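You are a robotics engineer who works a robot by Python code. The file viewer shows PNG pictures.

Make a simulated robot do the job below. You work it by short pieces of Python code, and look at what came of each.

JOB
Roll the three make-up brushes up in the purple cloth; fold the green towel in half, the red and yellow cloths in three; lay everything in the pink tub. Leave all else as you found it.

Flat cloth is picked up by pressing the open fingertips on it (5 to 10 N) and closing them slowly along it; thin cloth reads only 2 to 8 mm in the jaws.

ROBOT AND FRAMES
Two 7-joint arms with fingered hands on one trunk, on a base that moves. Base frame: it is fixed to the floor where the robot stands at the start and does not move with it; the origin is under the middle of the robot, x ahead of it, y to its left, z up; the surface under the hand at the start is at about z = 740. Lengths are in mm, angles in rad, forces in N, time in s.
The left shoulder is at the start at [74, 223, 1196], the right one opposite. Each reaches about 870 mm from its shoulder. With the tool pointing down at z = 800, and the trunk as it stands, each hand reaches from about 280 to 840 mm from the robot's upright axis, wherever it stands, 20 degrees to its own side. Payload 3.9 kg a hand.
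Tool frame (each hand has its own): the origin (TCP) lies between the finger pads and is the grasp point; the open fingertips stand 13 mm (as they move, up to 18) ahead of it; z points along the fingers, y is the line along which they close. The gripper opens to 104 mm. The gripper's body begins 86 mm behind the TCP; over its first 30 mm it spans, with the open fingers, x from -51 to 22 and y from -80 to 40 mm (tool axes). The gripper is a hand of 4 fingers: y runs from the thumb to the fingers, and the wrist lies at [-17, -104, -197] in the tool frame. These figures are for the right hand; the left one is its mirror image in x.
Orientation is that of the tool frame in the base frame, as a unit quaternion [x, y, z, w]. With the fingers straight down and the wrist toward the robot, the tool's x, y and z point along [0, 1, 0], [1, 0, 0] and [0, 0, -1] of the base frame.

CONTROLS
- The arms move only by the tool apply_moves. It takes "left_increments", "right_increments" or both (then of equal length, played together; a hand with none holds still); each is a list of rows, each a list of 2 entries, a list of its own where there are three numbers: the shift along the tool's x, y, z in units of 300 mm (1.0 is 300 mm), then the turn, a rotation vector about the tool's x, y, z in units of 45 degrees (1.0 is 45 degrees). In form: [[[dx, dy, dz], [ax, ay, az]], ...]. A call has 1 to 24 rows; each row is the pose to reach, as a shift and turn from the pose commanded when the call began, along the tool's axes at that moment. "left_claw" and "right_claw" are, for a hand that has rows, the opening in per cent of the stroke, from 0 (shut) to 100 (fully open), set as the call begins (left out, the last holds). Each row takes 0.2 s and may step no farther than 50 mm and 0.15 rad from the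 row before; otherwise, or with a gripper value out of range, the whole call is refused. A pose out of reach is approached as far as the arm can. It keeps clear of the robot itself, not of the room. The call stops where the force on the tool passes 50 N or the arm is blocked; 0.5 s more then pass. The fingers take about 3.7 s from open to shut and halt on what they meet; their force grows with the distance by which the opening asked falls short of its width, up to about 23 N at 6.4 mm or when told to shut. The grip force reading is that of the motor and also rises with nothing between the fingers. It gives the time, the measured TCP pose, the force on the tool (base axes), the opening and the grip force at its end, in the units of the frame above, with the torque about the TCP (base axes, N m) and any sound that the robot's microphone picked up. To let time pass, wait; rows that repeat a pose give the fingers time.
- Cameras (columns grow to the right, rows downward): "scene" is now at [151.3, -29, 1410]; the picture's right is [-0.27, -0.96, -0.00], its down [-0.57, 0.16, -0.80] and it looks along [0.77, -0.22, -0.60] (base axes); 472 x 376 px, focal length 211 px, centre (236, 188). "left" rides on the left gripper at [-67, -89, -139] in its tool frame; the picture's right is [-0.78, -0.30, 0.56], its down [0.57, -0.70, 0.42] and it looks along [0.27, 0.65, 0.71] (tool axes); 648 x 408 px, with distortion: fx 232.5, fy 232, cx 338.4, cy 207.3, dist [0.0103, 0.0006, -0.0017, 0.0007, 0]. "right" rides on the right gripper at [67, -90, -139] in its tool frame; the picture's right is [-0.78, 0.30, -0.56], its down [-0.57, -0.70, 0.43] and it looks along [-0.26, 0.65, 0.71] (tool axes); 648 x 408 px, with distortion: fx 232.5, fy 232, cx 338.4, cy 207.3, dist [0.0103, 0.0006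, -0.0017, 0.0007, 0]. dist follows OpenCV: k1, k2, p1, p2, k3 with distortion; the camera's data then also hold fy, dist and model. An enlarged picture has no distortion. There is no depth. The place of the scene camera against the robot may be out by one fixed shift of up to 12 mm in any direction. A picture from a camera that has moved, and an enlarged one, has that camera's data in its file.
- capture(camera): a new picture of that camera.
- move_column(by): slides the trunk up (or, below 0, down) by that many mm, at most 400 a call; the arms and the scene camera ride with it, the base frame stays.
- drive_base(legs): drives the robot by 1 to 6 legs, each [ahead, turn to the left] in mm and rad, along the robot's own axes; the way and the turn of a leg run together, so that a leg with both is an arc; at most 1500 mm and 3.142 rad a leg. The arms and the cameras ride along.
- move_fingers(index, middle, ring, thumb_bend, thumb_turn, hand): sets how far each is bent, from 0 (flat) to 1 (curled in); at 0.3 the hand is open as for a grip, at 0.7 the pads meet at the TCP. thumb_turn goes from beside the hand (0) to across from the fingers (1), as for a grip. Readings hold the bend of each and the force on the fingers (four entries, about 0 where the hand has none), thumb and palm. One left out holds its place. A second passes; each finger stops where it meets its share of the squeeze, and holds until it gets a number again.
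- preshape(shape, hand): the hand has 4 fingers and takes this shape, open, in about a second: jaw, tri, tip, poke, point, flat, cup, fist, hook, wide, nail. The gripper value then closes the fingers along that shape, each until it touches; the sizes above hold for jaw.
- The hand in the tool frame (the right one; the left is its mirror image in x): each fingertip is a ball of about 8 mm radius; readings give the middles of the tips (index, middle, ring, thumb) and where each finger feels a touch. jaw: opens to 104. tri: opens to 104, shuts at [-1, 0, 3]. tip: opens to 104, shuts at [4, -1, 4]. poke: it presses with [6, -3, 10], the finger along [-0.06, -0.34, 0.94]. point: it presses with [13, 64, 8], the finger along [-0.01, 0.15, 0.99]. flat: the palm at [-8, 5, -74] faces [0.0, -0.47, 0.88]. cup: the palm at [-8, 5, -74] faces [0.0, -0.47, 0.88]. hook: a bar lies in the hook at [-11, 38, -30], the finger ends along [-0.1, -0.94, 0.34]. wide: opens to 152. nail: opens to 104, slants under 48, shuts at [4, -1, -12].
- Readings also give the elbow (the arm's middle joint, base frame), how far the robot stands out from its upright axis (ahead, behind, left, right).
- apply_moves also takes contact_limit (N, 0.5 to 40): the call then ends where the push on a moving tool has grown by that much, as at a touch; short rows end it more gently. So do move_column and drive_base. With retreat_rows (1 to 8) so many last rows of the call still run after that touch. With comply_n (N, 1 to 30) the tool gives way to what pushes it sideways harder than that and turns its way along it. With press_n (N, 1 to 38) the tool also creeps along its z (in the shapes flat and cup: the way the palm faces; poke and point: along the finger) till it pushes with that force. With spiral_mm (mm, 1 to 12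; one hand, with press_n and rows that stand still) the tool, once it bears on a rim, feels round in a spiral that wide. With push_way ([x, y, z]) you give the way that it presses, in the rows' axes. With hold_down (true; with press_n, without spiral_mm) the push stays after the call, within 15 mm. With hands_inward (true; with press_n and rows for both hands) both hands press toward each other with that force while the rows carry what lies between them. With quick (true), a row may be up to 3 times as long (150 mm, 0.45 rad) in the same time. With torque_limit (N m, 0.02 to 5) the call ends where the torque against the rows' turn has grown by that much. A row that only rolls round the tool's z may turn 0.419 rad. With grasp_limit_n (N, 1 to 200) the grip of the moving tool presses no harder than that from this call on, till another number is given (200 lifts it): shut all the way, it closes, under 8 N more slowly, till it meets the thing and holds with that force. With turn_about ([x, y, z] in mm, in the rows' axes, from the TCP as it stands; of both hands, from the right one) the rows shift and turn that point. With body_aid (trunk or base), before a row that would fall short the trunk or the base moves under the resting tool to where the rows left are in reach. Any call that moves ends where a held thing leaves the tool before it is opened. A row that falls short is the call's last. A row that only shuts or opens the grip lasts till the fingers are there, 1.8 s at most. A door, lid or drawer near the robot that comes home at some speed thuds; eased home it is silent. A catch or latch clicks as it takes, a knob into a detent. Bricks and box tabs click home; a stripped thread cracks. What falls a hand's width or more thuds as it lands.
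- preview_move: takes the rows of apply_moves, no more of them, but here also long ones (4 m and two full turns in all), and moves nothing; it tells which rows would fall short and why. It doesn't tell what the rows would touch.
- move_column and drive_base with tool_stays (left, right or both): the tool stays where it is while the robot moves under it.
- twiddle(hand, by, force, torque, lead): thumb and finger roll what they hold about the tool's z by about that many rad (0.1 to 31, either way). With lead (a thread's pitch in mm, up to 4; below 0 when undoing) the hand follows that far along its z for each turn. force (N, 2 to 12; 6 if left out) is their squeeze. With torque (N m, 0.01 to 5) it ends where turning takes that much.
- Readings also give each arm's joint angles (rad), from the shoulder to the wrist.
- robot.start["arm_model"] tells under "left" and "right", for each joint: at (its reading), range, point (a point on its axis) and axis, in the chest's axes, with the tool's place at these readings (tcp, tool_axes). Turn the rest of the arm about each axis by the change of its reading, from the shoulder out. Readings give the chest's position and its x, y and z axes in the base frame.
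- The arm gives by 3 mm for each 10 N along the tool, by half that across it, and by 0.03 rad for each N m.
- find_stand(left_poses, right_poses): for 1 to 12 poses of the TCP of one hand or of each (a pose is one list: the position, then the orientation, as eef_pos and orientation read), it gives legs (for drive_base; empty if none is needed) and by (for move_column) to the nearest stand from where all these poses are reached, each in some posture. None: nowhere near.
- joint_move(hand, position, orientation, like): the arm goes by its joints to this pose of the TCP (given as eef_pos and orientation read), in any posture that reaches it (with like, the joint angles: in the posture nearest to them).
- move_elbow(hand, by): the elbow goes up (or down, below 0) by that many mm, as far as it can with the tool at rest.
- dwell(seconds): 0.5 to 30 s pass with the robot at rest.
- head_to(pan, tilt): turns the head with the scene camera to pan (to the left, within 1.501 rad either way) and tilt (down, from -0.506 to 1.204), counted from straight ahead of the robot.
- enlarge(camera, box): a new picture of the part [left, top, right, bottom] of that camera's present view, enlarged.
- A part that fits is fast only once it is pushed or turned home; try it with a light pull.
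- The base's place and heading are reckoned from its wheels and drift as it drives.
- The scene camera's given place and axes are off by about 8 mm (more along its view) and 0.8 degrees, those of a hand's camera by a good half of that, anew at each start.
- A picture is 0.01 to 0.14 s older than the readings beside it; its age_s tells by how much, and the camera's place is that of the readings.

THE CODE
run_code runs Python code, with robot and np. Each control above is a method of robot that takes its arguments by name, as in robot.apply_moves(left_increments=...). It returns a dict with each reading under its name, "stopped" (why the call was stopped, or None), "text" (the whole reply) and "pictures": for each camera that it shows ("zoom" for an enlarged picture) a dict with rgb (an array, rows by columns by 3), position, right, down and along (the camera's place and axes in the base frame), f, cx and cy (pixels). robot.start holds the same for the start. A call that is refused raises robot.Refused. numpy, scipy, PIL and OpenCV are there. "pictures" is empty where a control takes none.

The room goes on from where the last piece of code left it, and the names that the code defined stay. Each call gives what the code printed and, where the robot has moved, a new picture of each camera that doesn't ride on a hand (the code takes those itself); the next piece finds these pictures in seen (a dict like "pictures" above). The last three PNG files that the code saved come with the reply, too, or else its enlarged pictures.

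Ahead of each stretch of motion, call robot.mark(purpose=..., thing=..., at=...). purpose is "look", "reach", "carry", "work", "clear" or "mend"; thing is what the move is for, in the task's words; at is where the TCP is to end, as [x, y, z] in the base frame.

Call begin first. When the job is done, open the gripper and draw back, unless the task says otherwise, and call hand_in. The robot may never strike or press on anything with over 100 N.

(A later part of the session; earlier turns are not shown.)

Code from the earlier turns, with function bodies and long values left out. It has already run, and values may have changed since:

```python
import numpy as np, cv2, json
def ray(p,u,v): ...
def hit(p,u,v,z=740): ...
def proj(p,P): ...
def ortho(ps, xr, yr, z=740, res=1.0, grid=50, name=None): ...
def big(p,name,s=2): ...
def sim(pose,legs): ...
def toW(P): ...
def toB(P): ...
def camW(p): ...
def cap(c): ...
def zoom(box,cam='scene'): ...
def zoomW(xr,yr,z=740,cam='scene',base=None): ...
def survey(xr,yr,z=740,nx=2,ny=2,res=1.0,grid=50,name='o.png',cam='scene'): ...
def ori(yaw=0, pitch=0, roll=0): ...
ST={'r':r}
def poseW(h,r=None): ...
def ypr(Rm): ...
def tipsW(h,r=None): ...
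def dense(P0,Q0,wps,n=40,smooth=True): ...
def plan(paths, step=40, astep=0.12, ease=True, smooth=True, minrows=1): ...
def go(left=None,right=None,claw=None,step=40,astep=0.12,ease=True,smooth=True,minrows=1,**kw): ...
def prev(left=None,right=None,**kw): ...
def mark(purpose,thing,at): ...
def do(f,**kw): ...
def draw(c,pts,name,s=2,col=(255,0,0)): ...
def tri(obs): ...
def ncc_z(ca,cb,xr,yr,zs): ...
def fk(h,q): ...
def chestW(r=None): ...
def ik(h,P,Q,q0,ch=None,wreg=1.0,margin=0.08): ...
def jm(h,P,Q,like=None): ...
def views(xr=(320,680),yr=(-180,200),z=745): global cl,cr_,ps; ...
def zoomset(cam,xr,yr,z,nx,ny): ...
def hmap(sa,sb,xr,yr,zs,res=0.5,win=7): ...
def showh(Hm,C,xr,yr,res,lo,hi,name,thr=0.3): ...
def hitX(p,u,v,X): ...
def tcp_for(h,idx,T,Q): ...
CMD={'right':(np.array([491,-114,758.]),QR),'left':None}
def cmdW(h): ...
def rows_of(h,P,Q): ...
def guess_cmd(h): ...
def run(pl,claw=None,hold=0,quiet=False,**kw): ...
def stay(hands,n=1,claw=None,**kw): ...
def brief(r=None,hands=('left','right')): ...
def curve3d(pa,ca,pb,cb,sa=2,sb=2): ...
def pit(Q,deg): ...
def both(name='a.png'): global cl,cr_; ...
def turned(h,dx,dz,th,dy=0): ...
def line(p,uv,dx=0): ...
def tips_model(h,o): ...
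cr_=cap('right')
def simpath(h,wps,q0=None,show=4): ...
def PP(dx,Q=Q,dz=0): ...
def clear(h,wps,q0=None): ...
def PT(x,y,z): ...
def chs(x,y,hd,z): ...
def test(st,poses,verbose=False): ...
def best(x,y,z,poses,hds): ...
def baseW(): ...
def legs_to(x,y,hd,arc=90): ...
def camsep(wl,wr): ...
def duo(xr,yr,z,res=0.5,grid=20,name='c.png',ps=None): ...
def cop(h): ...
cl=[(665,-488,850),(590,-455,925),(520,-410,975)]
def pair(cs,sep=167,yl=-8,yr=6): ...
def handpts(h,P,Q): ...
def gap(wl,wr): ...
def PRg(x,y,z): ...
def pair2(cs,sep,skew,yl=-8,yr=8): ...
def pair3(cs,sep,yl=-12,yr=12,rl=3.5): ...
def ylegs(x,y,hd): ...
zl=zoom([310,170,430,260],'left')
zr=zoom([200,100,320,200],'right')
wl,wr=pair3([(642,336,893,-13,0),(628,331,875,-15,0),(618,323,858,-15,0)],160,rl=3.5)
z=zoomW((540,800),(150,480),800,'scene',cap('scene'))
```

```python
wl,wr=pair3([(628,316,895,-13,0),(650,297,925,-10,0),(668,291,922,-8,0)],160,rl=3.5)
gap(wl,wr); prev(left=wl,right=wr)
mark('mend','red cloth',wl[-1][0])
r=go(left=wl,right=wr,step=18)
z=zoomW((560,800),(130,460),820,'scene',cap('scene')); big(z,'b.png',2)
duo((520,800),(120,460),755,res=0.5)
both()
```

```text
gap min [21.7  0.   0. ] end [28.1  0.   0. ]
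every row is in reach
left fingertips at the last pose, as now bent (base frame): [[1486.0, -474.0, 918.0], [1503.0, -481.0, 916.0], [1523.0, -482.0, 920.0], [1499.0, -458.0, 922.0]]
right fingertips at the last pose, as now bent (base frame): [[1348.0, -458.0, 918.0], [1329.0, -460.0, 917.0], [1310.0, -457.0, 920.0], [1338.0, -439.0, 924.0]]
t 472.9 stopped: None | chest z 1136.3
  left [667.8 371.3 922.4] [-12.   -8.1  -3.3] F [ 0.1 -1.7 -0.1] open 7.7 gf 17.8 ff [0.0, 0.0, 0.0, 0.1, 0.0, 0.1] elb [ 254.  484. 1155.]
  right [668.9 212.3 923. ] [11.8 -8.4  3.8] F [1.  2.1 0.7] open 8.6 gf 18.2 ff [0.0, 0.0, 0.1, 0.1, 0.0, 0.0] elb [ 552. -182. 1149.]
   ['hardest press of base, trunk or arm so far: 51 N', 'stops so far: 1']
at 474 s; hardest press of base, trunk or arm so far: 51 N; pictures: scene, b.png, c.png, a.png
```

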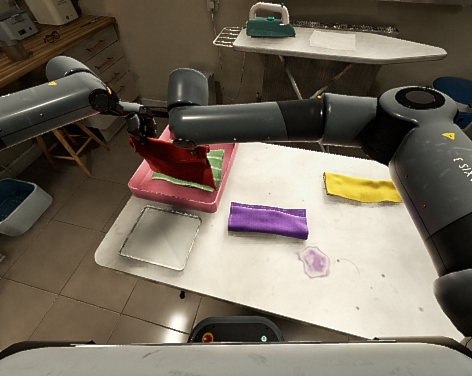

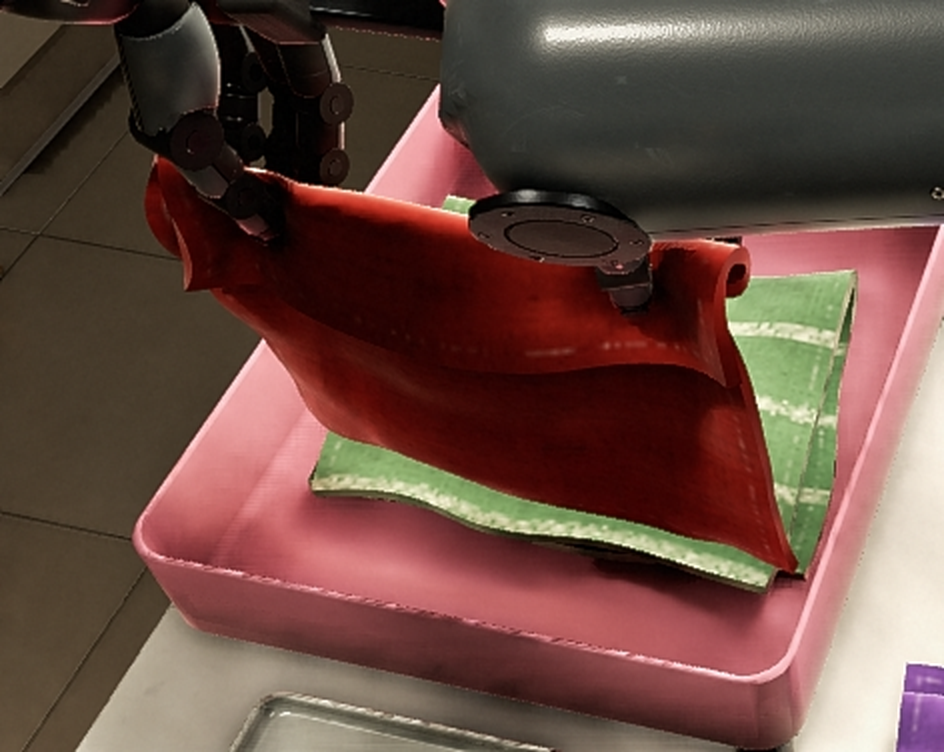

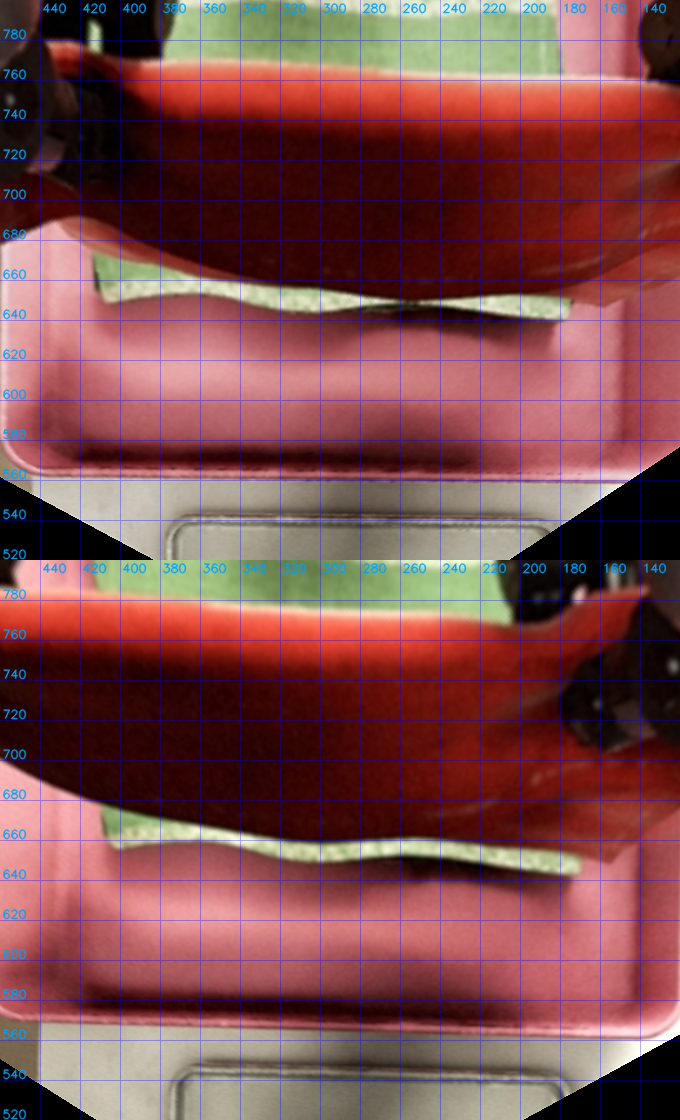

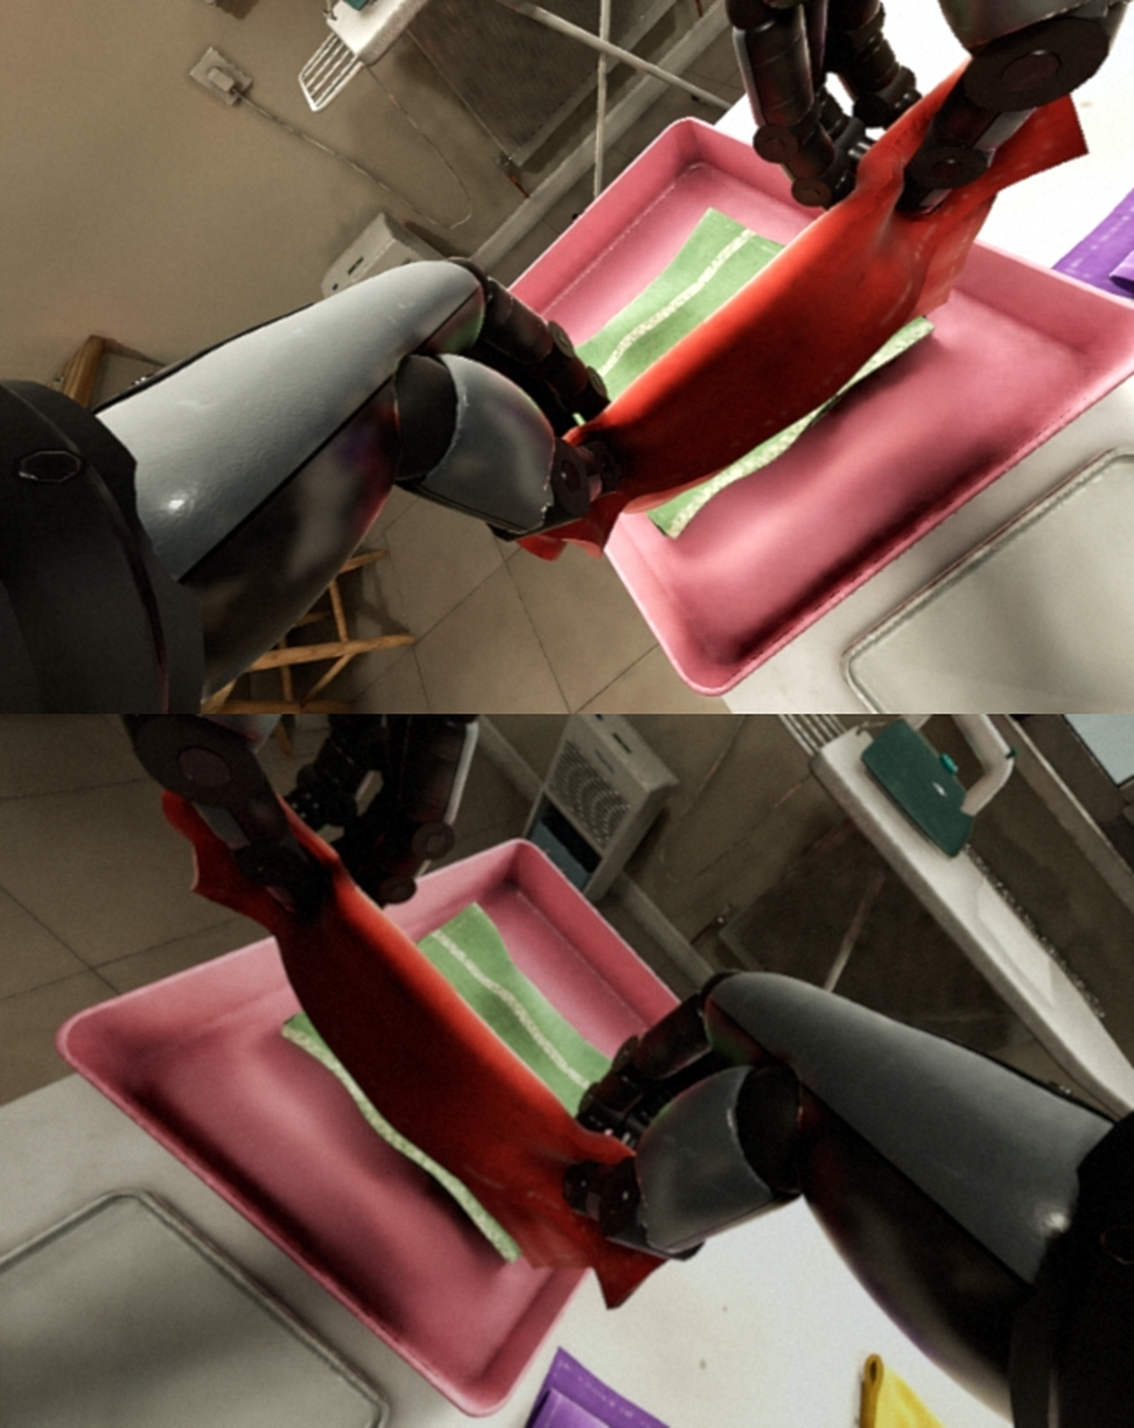

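```python
print(tri([(cl,(947/1.75,299/1.75)),(cr_,(553/1.75,(1270-714)/1.75))]))
print(tri([(cl,(947/1.75,299/1.75)),(cr_,(553/1.75,(1270-714)/1.75)),(z,(793/2,572/2))]))
for zz in (755,770,785): print(zz,hit(z,793/2,572/2,zz),hit(z,325/2,428/2,zz),hit(z,765/2,588/2,755),hit(z,310/2,483/2,755))
```

```text
(array([666.59705097, 119.2711816 , 688.48404567]), [array([-3.8, -3.4]), array([-3.2,  3.1])])
(array([648.74834747, 151.67761509, 751.42093184]), [array([ 1.7, -2.1]), array([-11.6,   1.6]), array([ 11.2, -10. ])])
755 [633.67846188 157.36974695 755.        ] [664.27056015 393.9278139  755.        ] [622.77364861 166.88255979 755.        ] [632.40448543 385.98000701 755.        ]
770 [623.76115432 153.30921627 770.        ] [653.54150401 383.59031347 770.        ] [622.77364861 166.88255979 755.        ] [632.40448543 385.98000701 755.        ]
785 [613.84384677 149.24868559 785.        ] [642.81244788 373.25281303 785.        ] [622.77364861 166.88255979 755.        ] [632.40448543 385.98000701 755.        ]
at 474 s; hardest press of base, trunk or arm so far: 51 N; pictures: none, as the robot has not moved
```

```python
wl,wr=pair3([(688,293,936,-7,0),(708,294,934,-6,0),(700,294,918,-7,0),(678,294,900,-9,0),(652,294,884,-11,0),(628,294,864,-12,0),(613,294,842,-12,0)],160,rl=3.5)
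gap(wl,wr); prev(left=wl,right=wr)
mark('work','red cloth',wl[-1][0])
r=go(left=wl,right=wr,step=14)
z=zoomW((540,800),(130,460),790,'scene',cap('scene')); big(z,'b.png',2)
duo((520,800),(120,460),755,res=0.5)
both()
```

```text
gap min [24.2  0.   0. ] end [24.2  0.   0. ]
every row is in reach
left fingertips at the last pose, as now bent (base frame): [[1495.0, -419.0, 837.0], [1513.0, -427.0, 835.0], [1532.0, -428.0, 839.0], [1508.0, -404.0, 842.0]]
right fingertips at the last pose, as now bent (base frame): [[1358.0, -404.0, 838.0], [1339.0, -405.0, 836.0], [1320.0, -402.0, 839.0], [1348.0, -385.0, 845.0]]
t 477.7 stopped: None | chest z 1136.1
  left [613.1 374.  841.8] [-11.9 -12.   -3.5] F [ 0.2 -1.2  0.1] open 7.6 gf 17.5 ff [0.0, 0.1, 0.1, 0.0, 0.0, 0.0] elb [ 225.  492. 1139.]
  right [613.8 215.6 843.5] [ 12.2 -12.    3.7] F [1.  2.  0.7] open 8.5 gf 18.1 ff [0.0, 0.0, 0.0, 0.0, 0.1, 0.0] elb [ 549. -174. 1113.]
   ['hardest press of base, trunk or arm so far: 51 N', 'stops so far: 1']
at 478 s; hardest press of base, trunk or arm so far: 51 N; pictures: scene, b.png, c.png, a.png
```

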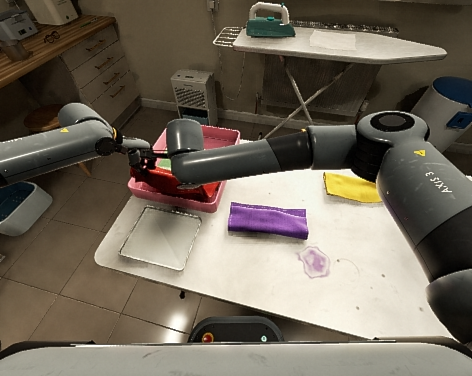

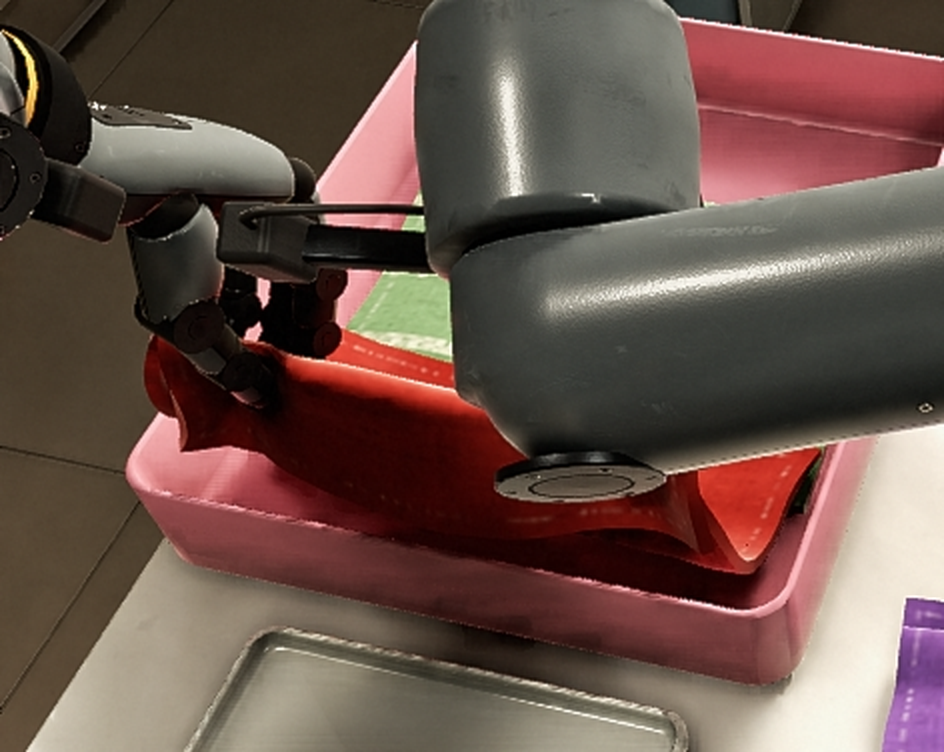

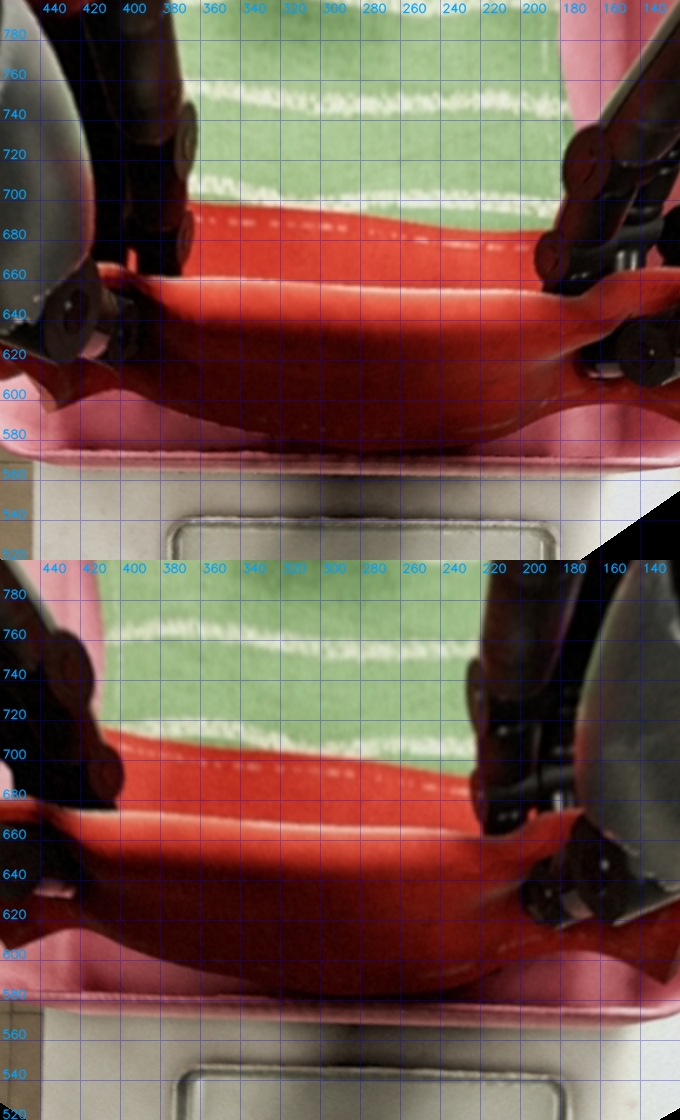

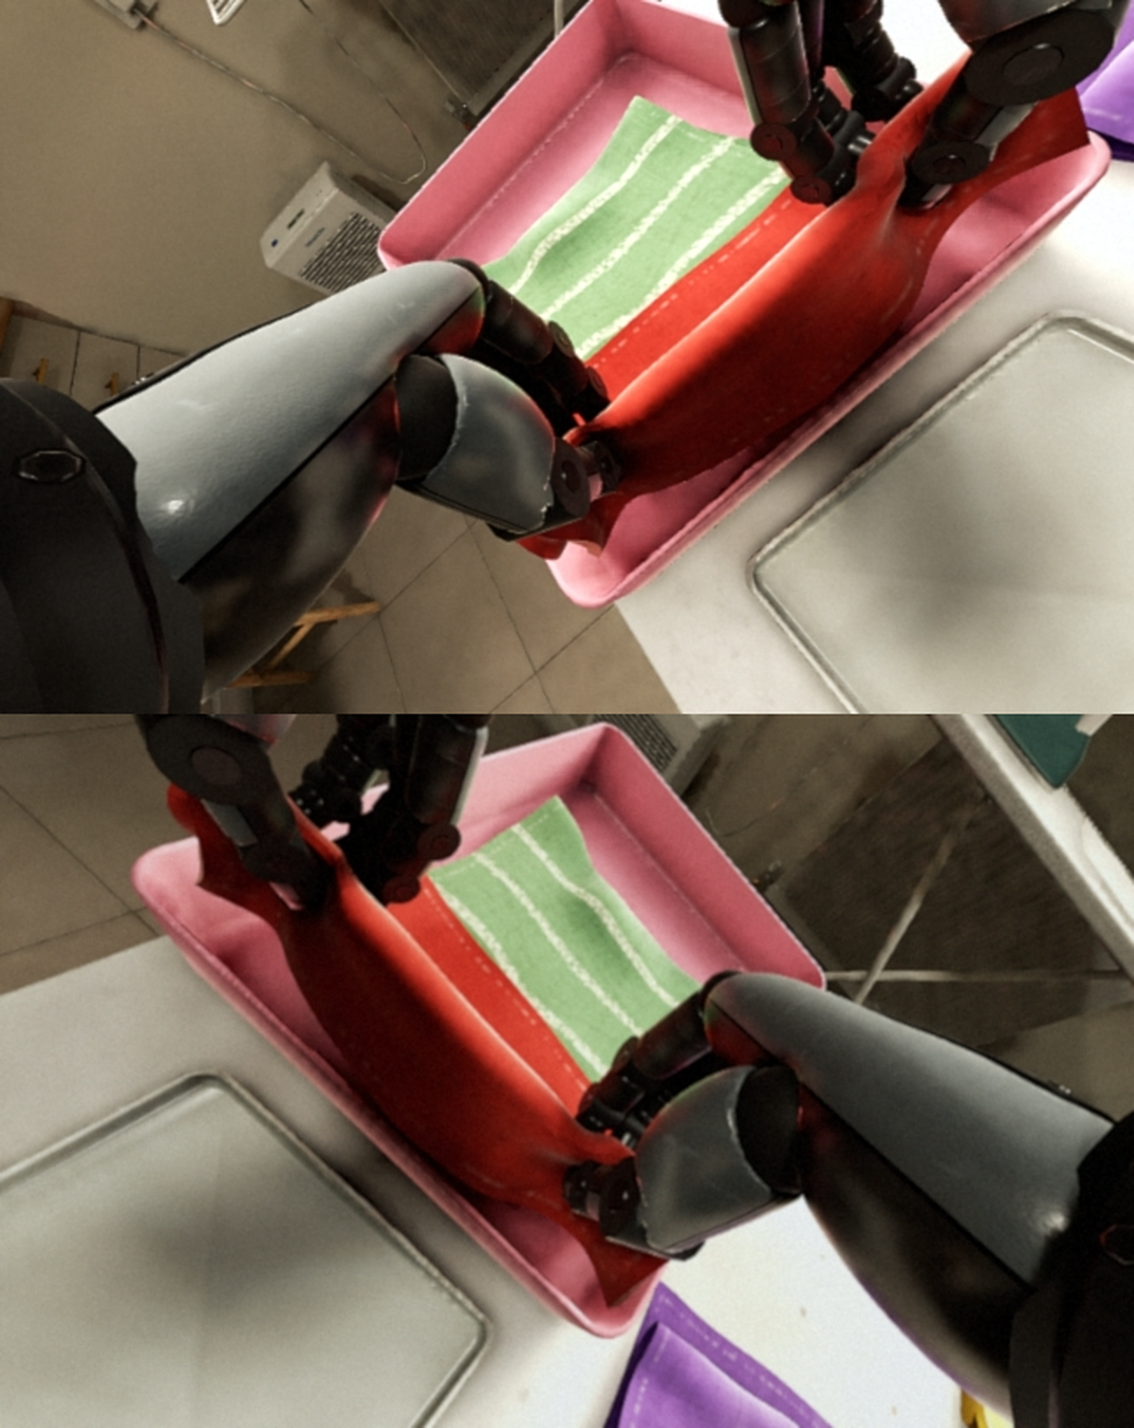

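```python
wl,wr=pair3([(613,293,824,-13,-1),(625,292,804,-15,-2),(644,291,790,-17,-4),(662,291,782,-18,-4)],160,rl=4)
gap(wl,wr); prev(left=wl,right=wr); clear('left',wl); clear('right',wr)
mark('work','red cloth',wl[-1][0])
r=go(left=wl,right=wr,step=12)
z=zoomW((540,800),(130,460),770,'scene',cap('scene')); big(z,'b.png',2)
duo((540,800),(130,450),765,res=0.45)
both()
```

```text
gap min [20.8  0.   0. ] end [20.8  0.   0. ]
every row is in reach
left fingertips at the last pose, as now bent (base frame): [[1485.0, -472.0, 776.0], [1502.0, -480.0, 774.0], [1521.0, -483.0, 778.0], [1499.0, -458.0, 783.0]]
right fingertips at the last pose, as now bent (base frame): [[1350.0, -446.0, 776.0], [1331.0, -447.0, 775.0], [1311.0, -442.0, 778.0], [1341.0, -427.0, 785.0]]
left lowest wrist [ 639.  412. 1000.] last wrist [ 639.  412. 1000.] max err 0.0 q [ 0.99  1.1  -1.19  1.53  1.45 -0.98  0.13] elb [ 302.  458. 1092.]
right lowest wrist [623. 174. 999.] last wrist [623. 174. 999.] max err 0.0 q [ 1.34  0.34 -1.52  1.42  1.05 -1.19  1.57] elb [ 540. -158. 1083.]
t 480.1 stopped: None | chest z 1136.8
  left [667.1 369.9 782.6] [-16.1 -18.1  -3.9] F [ 0.1 -0.7  0.2] open 7.6 gf 18.3 ff [0.0, 0.0, 0.1, 0.0, 0.0, 0.1] elb [ 303.  458. 1094.]
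  right [657.1 212.2 783. ] [  8.  -17.8   4.1] F [1.4 1.2 0.7] open 8.5 gf 17.8 ff [0.0, 0.0, 0.0, 0.0, 0.1, 0.1] elb [ 540. -157. 1085.]
   ['hardest press of base, trunk or arm so far: 51 N', 'stops so far: 1']
at 480 s; hardest press of base, trunk or arm so far: 51 N; pictures: scene, b.png, c.png, a.png
```

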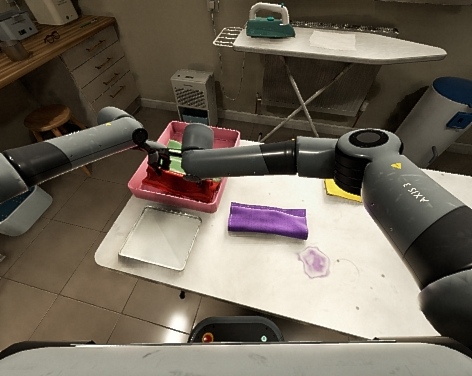

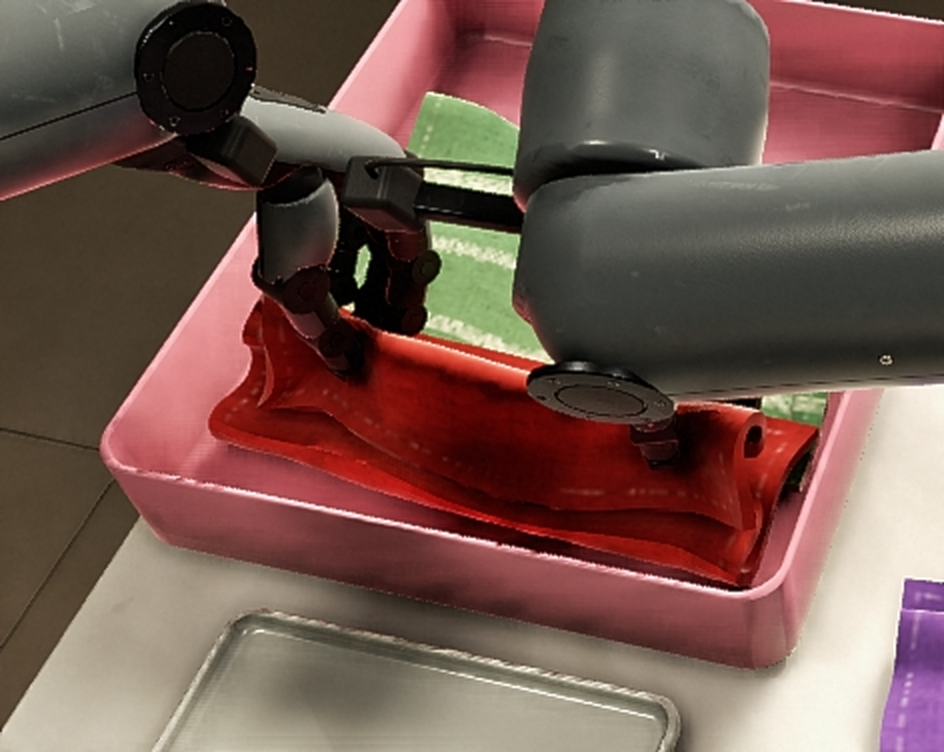

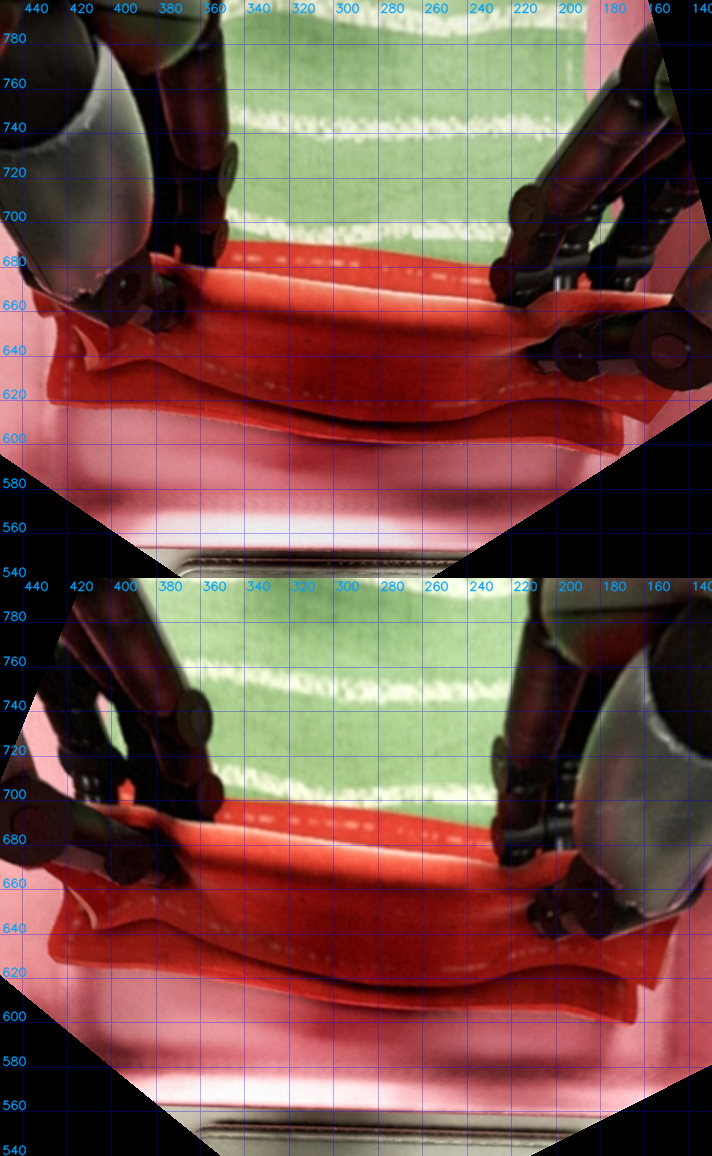

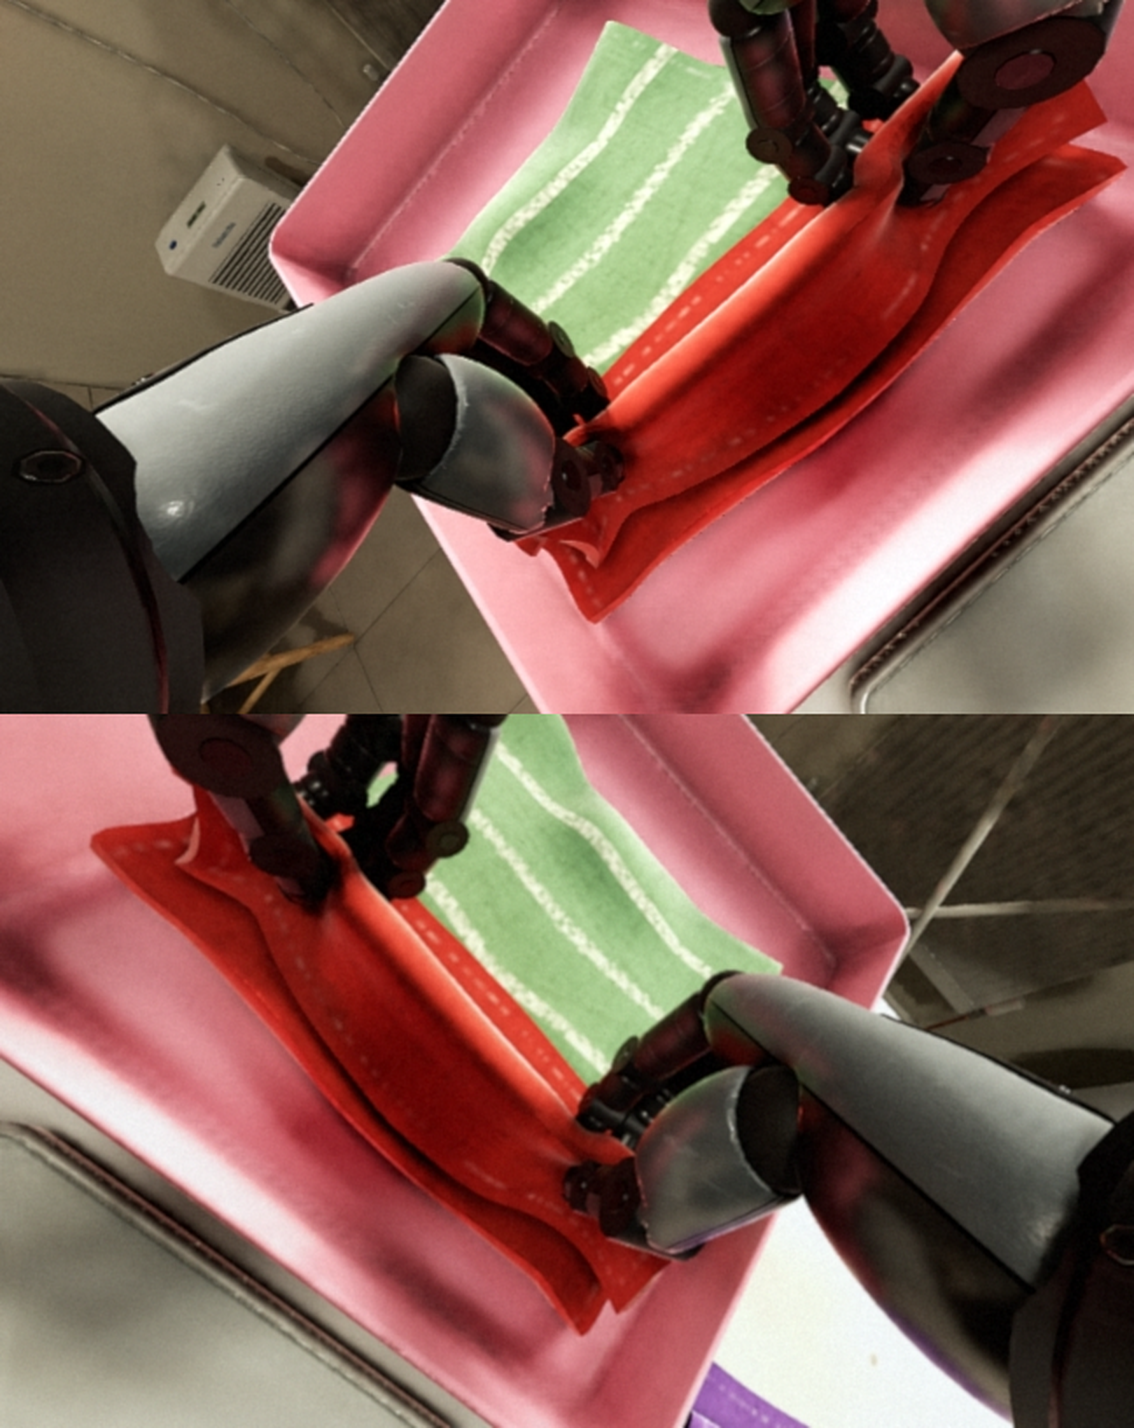

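```python
mark('clear','red cloth',(675,372,850))
Pl,Ql=poseW('left');Pr,Qr=poseW('right')
r=go(left=[(Pl+[2,0,3],Ql)],right=[(Pr+[2,0,3],Qr)],claw=42,minrows=7,ease=False)
wl,wr=pair3([(668,291,812,-16,-4),(672,289,850,-10,-3)],162,rl=3.5)
r=go(left=wl,right=wr,step=22)
z=zoomW((540,800),(130,460),770,'scene',cap('scene')); big(z,'b.png',2)
duo((540,800),(130,450),765,res=0.45)
both()
```

```text
t 482.3 stopped: None | chest z 1136.9
  left [669.7 370.7 785.1] [-15.9 -18.1  -3.9] F [0.4 0.8 0.1] open 42.8 gf 0.1 ff [0.0, 0.0, 0.0, 0.0, 0.0, 0.0] elb [ 304.  457. 1094.]
  right [659.1 211.4 786. ] [  8.  -18.4   4. ] F [ 0.8 -0.3  0.9] open 42.0 gf 0.1 ff [0.1, 0.0, 0.0, 0.0, 0.0, 0.1] elb [ 540. -157. 1086.]
   ['hardest press of base, trunk or arm so far: 51 N', 'stops so far: 1']
t 483.6 stopped: None | chest z 1137.0
  left [675.9 369.5 850.6] [-15.1 -10.1  -3.5] F [0.4 0.3 0. ] open 42.8 gf 0.2 ff [0.0, 0.2, 0.0, 0.0, 0.1, 0.0] elb [ 275.  475. 1124.]
  right [667.6 209.  850.2] [ 9.  -9.7  3.8] F [ 1.2 -0.5  0.8] open 42.0 gf 0.1 ff [0.0, 0.0, 0.1, 0.0, 0.0, 0.0] elb [ 549. -175. 1115.]
   ['hardest press of base, trunk or arm so far: 51 N', 'stops so far: 1']
at 484 s; hardest press of base, trunk or arm so far: 51 N; pictures: scene, b.png, c.png, a.png
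```

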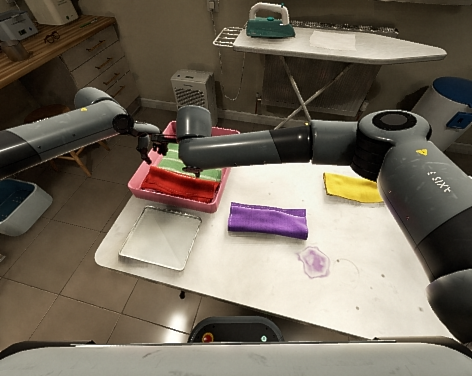

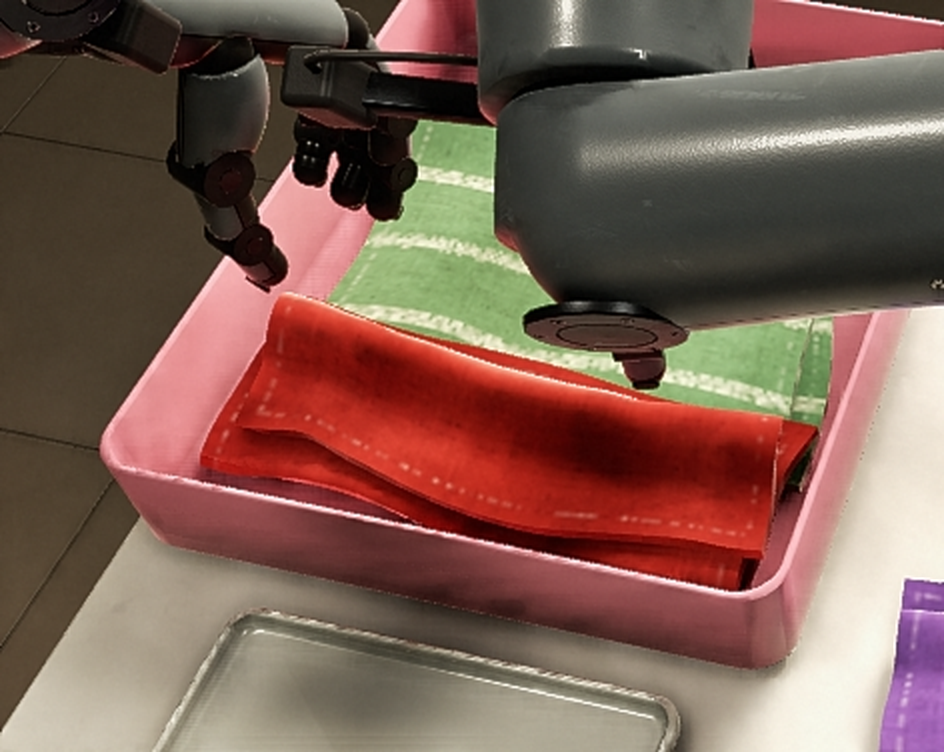

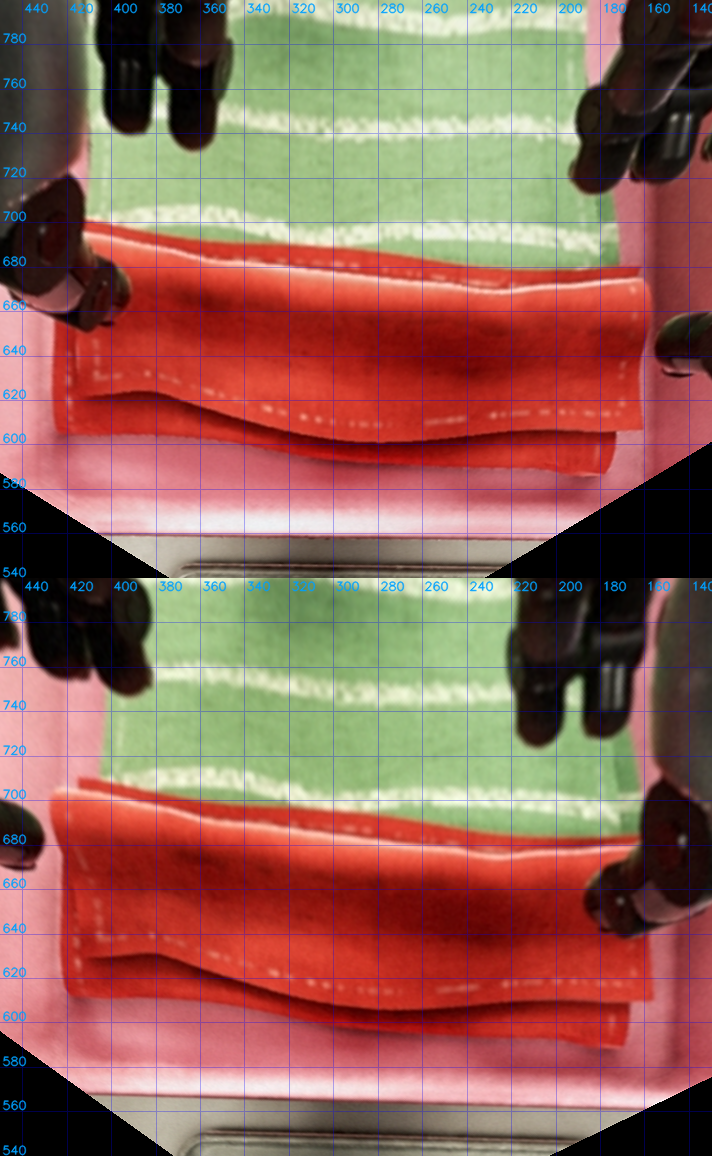

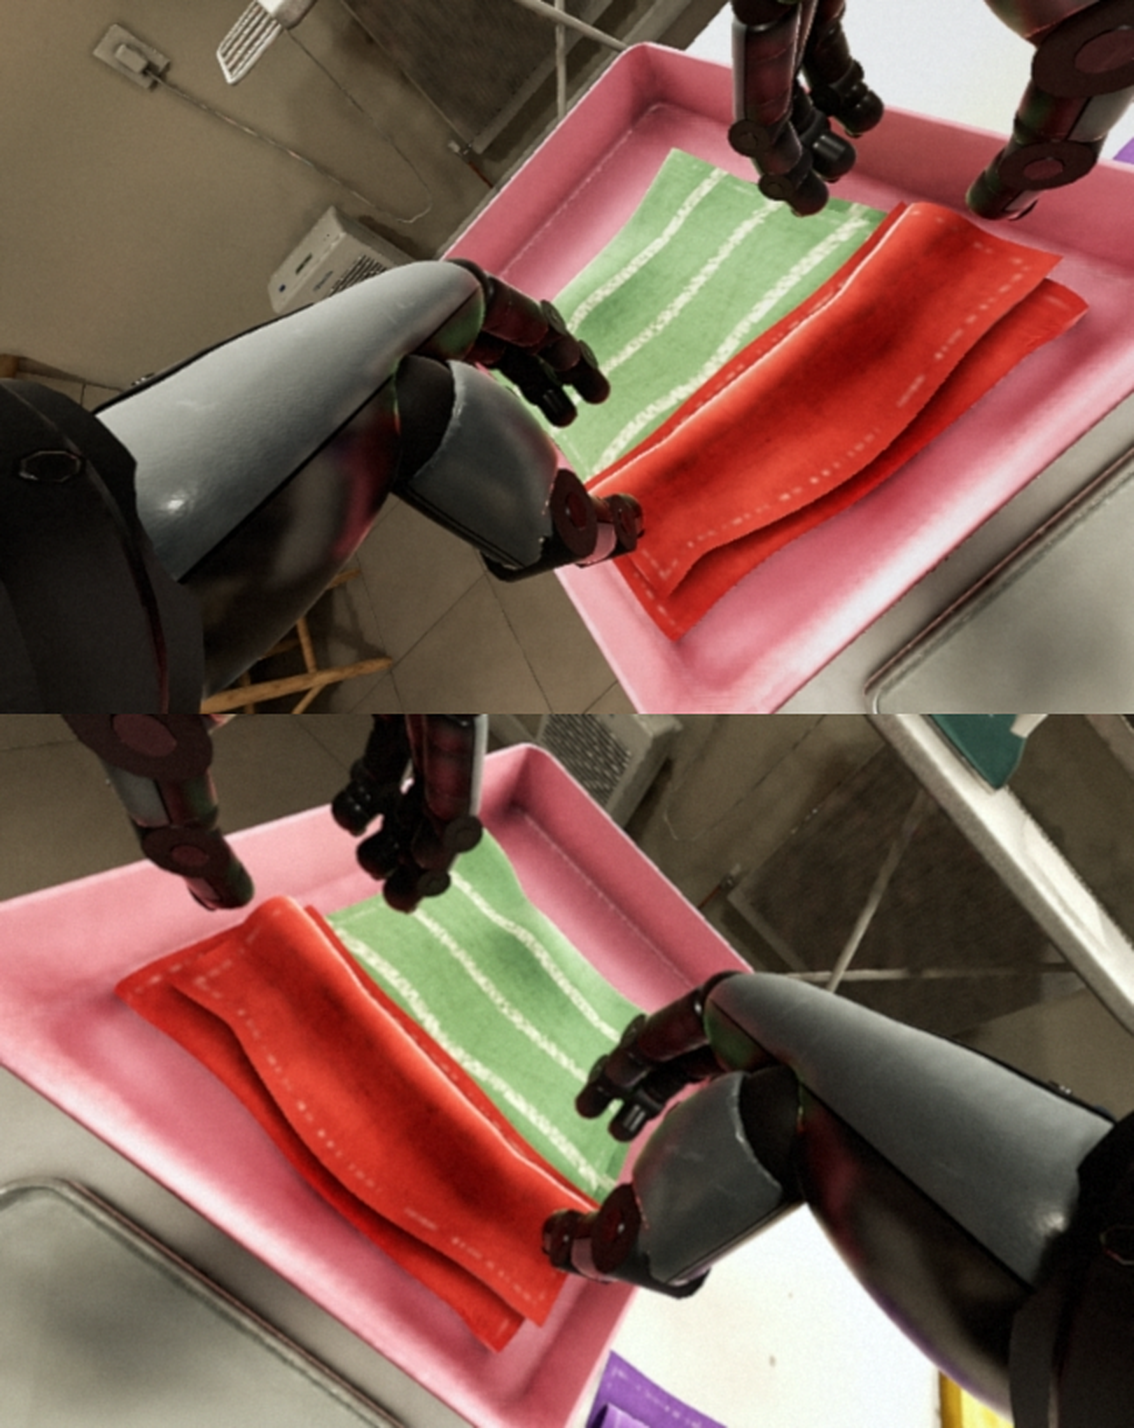

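```python
print(baseW())
wl,wr=pair3([(806,-325,756,-4,4)],160,rl=2)
for hd in (-10,-14,-18,-22):
    print(hd,test((131,-25,hd,1136),[('left',*wl[0]),('right',*wr[0])]) if False else '')
z=zoomW((690,860),(-470,-180),750,'scene',cap('scene')); big(z,'b.png',2)
print([l for l in ST['r']['text'].split('\n') if 'stands' in l])
```

```text
[131.03816192 -25.29624714   0.224     ]
-10 
-14 
-18 
-22 
['stands out: [700.0, 240.0, 520.0, 310.0]']
at 484 s; hardest press of base, trunk or arm so far: 51 N; pictures: b.png
```

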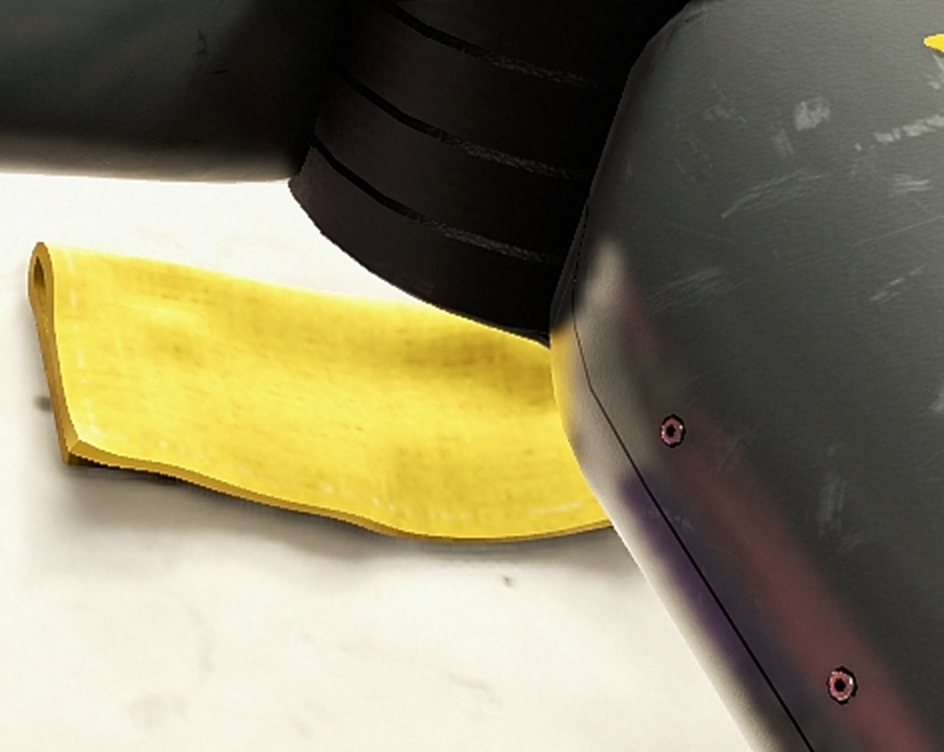

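```python
wl,wr=pair3([(810,-325,756,-4,4)],160,rl=2)
for hd in (-8,-11,-14,-18,-22):
    print(hd,test((131,-25,np.radians(hd),1136),[('left',*wl[0]),('right',*wr[0])]))
test((131,-25,np.radians(-14),1136),[('left',*wl[0]),('right',*wr[0])],True)
```

```text
-8 [(21, np.float64(0.37)), (0, np.float64(1.14))]
-11 [(21, np.float64(0.37)), (0, np.float64(1.14))]
-14 [(21, np.float64(0.37)), (0, np.float64(1.14))]
-18 [(20, np.float64(0.37)), (0, np.float64(1.14))]
-22 [(20, np.float64(0.37)), (0, np.float64(1.13))]
left [ 804. -245.  756.] [ 1.48 -0.32 -2.03  0.37  1.53 -0.72  1.16] 20.6 elb [ 439.   20. 1066.] wr [ 700. -193.  961.]
right [ 816. -405.  756.] [ 0.6   0.69 -0.3   1.14  0.93 -1.06 -0.2 ] 0.0 elb [ 386. -407.  971.] wr [ 735. -453.  959.]
at 484 s; hardest press of base, trunk or arm so far: 51 N; pictures: none, as the robot has not moved
```

```python
for hd in (-8,-11,-14,-18,-22):
    print(hd,test((131,-25,hd,1136),[('left',*wl[0]),('right',*wr[0])]))
test((131,-25,-14,1136),[('left',*wl[0]),('right',*wr[0])],True)
```

```text
-8 [(0, np.float64(0.39)), (0, np.float64(0.93))]
-11 [(0, np.float64(0.61)), (0, np.float64(0.82))]
-14 [(0, np.float64(0.75)), (0, np.float64(0.67))]
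-18 [(0, np.float64(0.91)), (2, np.float64(0.36))]
-22 [(0, np.float64(1.03)), (15, np.float64(0.36))]
left [ 804. -245.  756.] [ 0.98 -0.04 -0.76  0.75  0.21 -1.11  1.02] 0.0 elb [477.  41. 986.] wr [ 718. -209.  959.]
right [ 816. -405.  756.] [ 0.98  0.36 -0.45  0.67  0.93 -0.98 -0.37] 0.0 elb [ 399. -365. 1013.] wr [ 735. -453.  959.]
at 484 s; hardest press of base, trunk or arm so far: 51 N; pictures: none, as the robot has not moved
```

```python
mark('reach','yellow cloth',(796,79,850))
r=do('drive_base',legs=[[0,np.radians(-13.7)-baseW()[2]]])
CMD['left']=None;CMD['right']=None
brief(); print(baseW())
b=cap('scene')
z=zoomW((690,860),(-470,-180),750,'scene',b); big(z,'b.png',2)
ortho([z],(680,880),(-490,-170),755,res=0.33,grid=20,name='o.png')
wl,wr=pair3([(790,-170,850,-6,0),(804,-322,820,-4,4)],160,rl=3)
prev(left=wl,right=wr); clear('left',wl); clear('right',wr); gap(wl,wr)
```

```text
t 485.7 stopped: None | chest z 1135.9
  left [794.7  86.1 850.5] [-41.5 -10.2  -3.6] F [0.8 0.3 0.1] open 42.8 gf 0.0 ff [0.0, 0.0, 0.1, 0.0, 0.0, 0.1] elb [ 483.  359. 1123.]
  right [716.5 -54.9 850.1] [-17.4  -9.8   3.8] F [ 0.8 -0.8  0.9] open 42.0 gf 0.1 ff [0.0, 0.1, 0.0, 0.1, 0.2, 0.0] elb [ 440. -347. 1120.]
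   ['hardest press of base, trunk or arm so far: 51 N', 'stops so far: 1']
[127.86087024 -25.67679616  -0.231     ]
every row is in reach
left fingertips at the last pose, as now bent (base frame): [[857.0, -549.0, 815.0], [876.0, -554.0, 814.0], [897.0, -560.0, 817.0], [881.0, -494.0, 819.0]]
right fingertips at the last pose, as now bent (base frame): [[728.0, -542.0, 815.0], [708.0, -545.0, 814.0], [687.0, -549.0, 817.0], [709.0, -485.0, 820.0]]
left lowest wrist [ 713. -202. 1022.] last wrist [ 713. -202. 1022.] max err 0.0 q [ 1.26  0.3  -1.33  1.1   0.79 -1.13  1.33] elb [ 535.   98. 1064.]
right lowest wrist [ 730. -453. 1022.] last wrist [ 730. -453. 1022.] max err 0.0 q [ 1.24  0.77 -1.31  1.    1.63 -0.78 -0.08] elb [ 387. -441. 1102.]
gap min [23.4  0.   0. ] end [29.2  0.   0. ]
at 486 s; hardest press of base, trunk or arm so far: 51 N; pictures: scene, b.png, o.png
```

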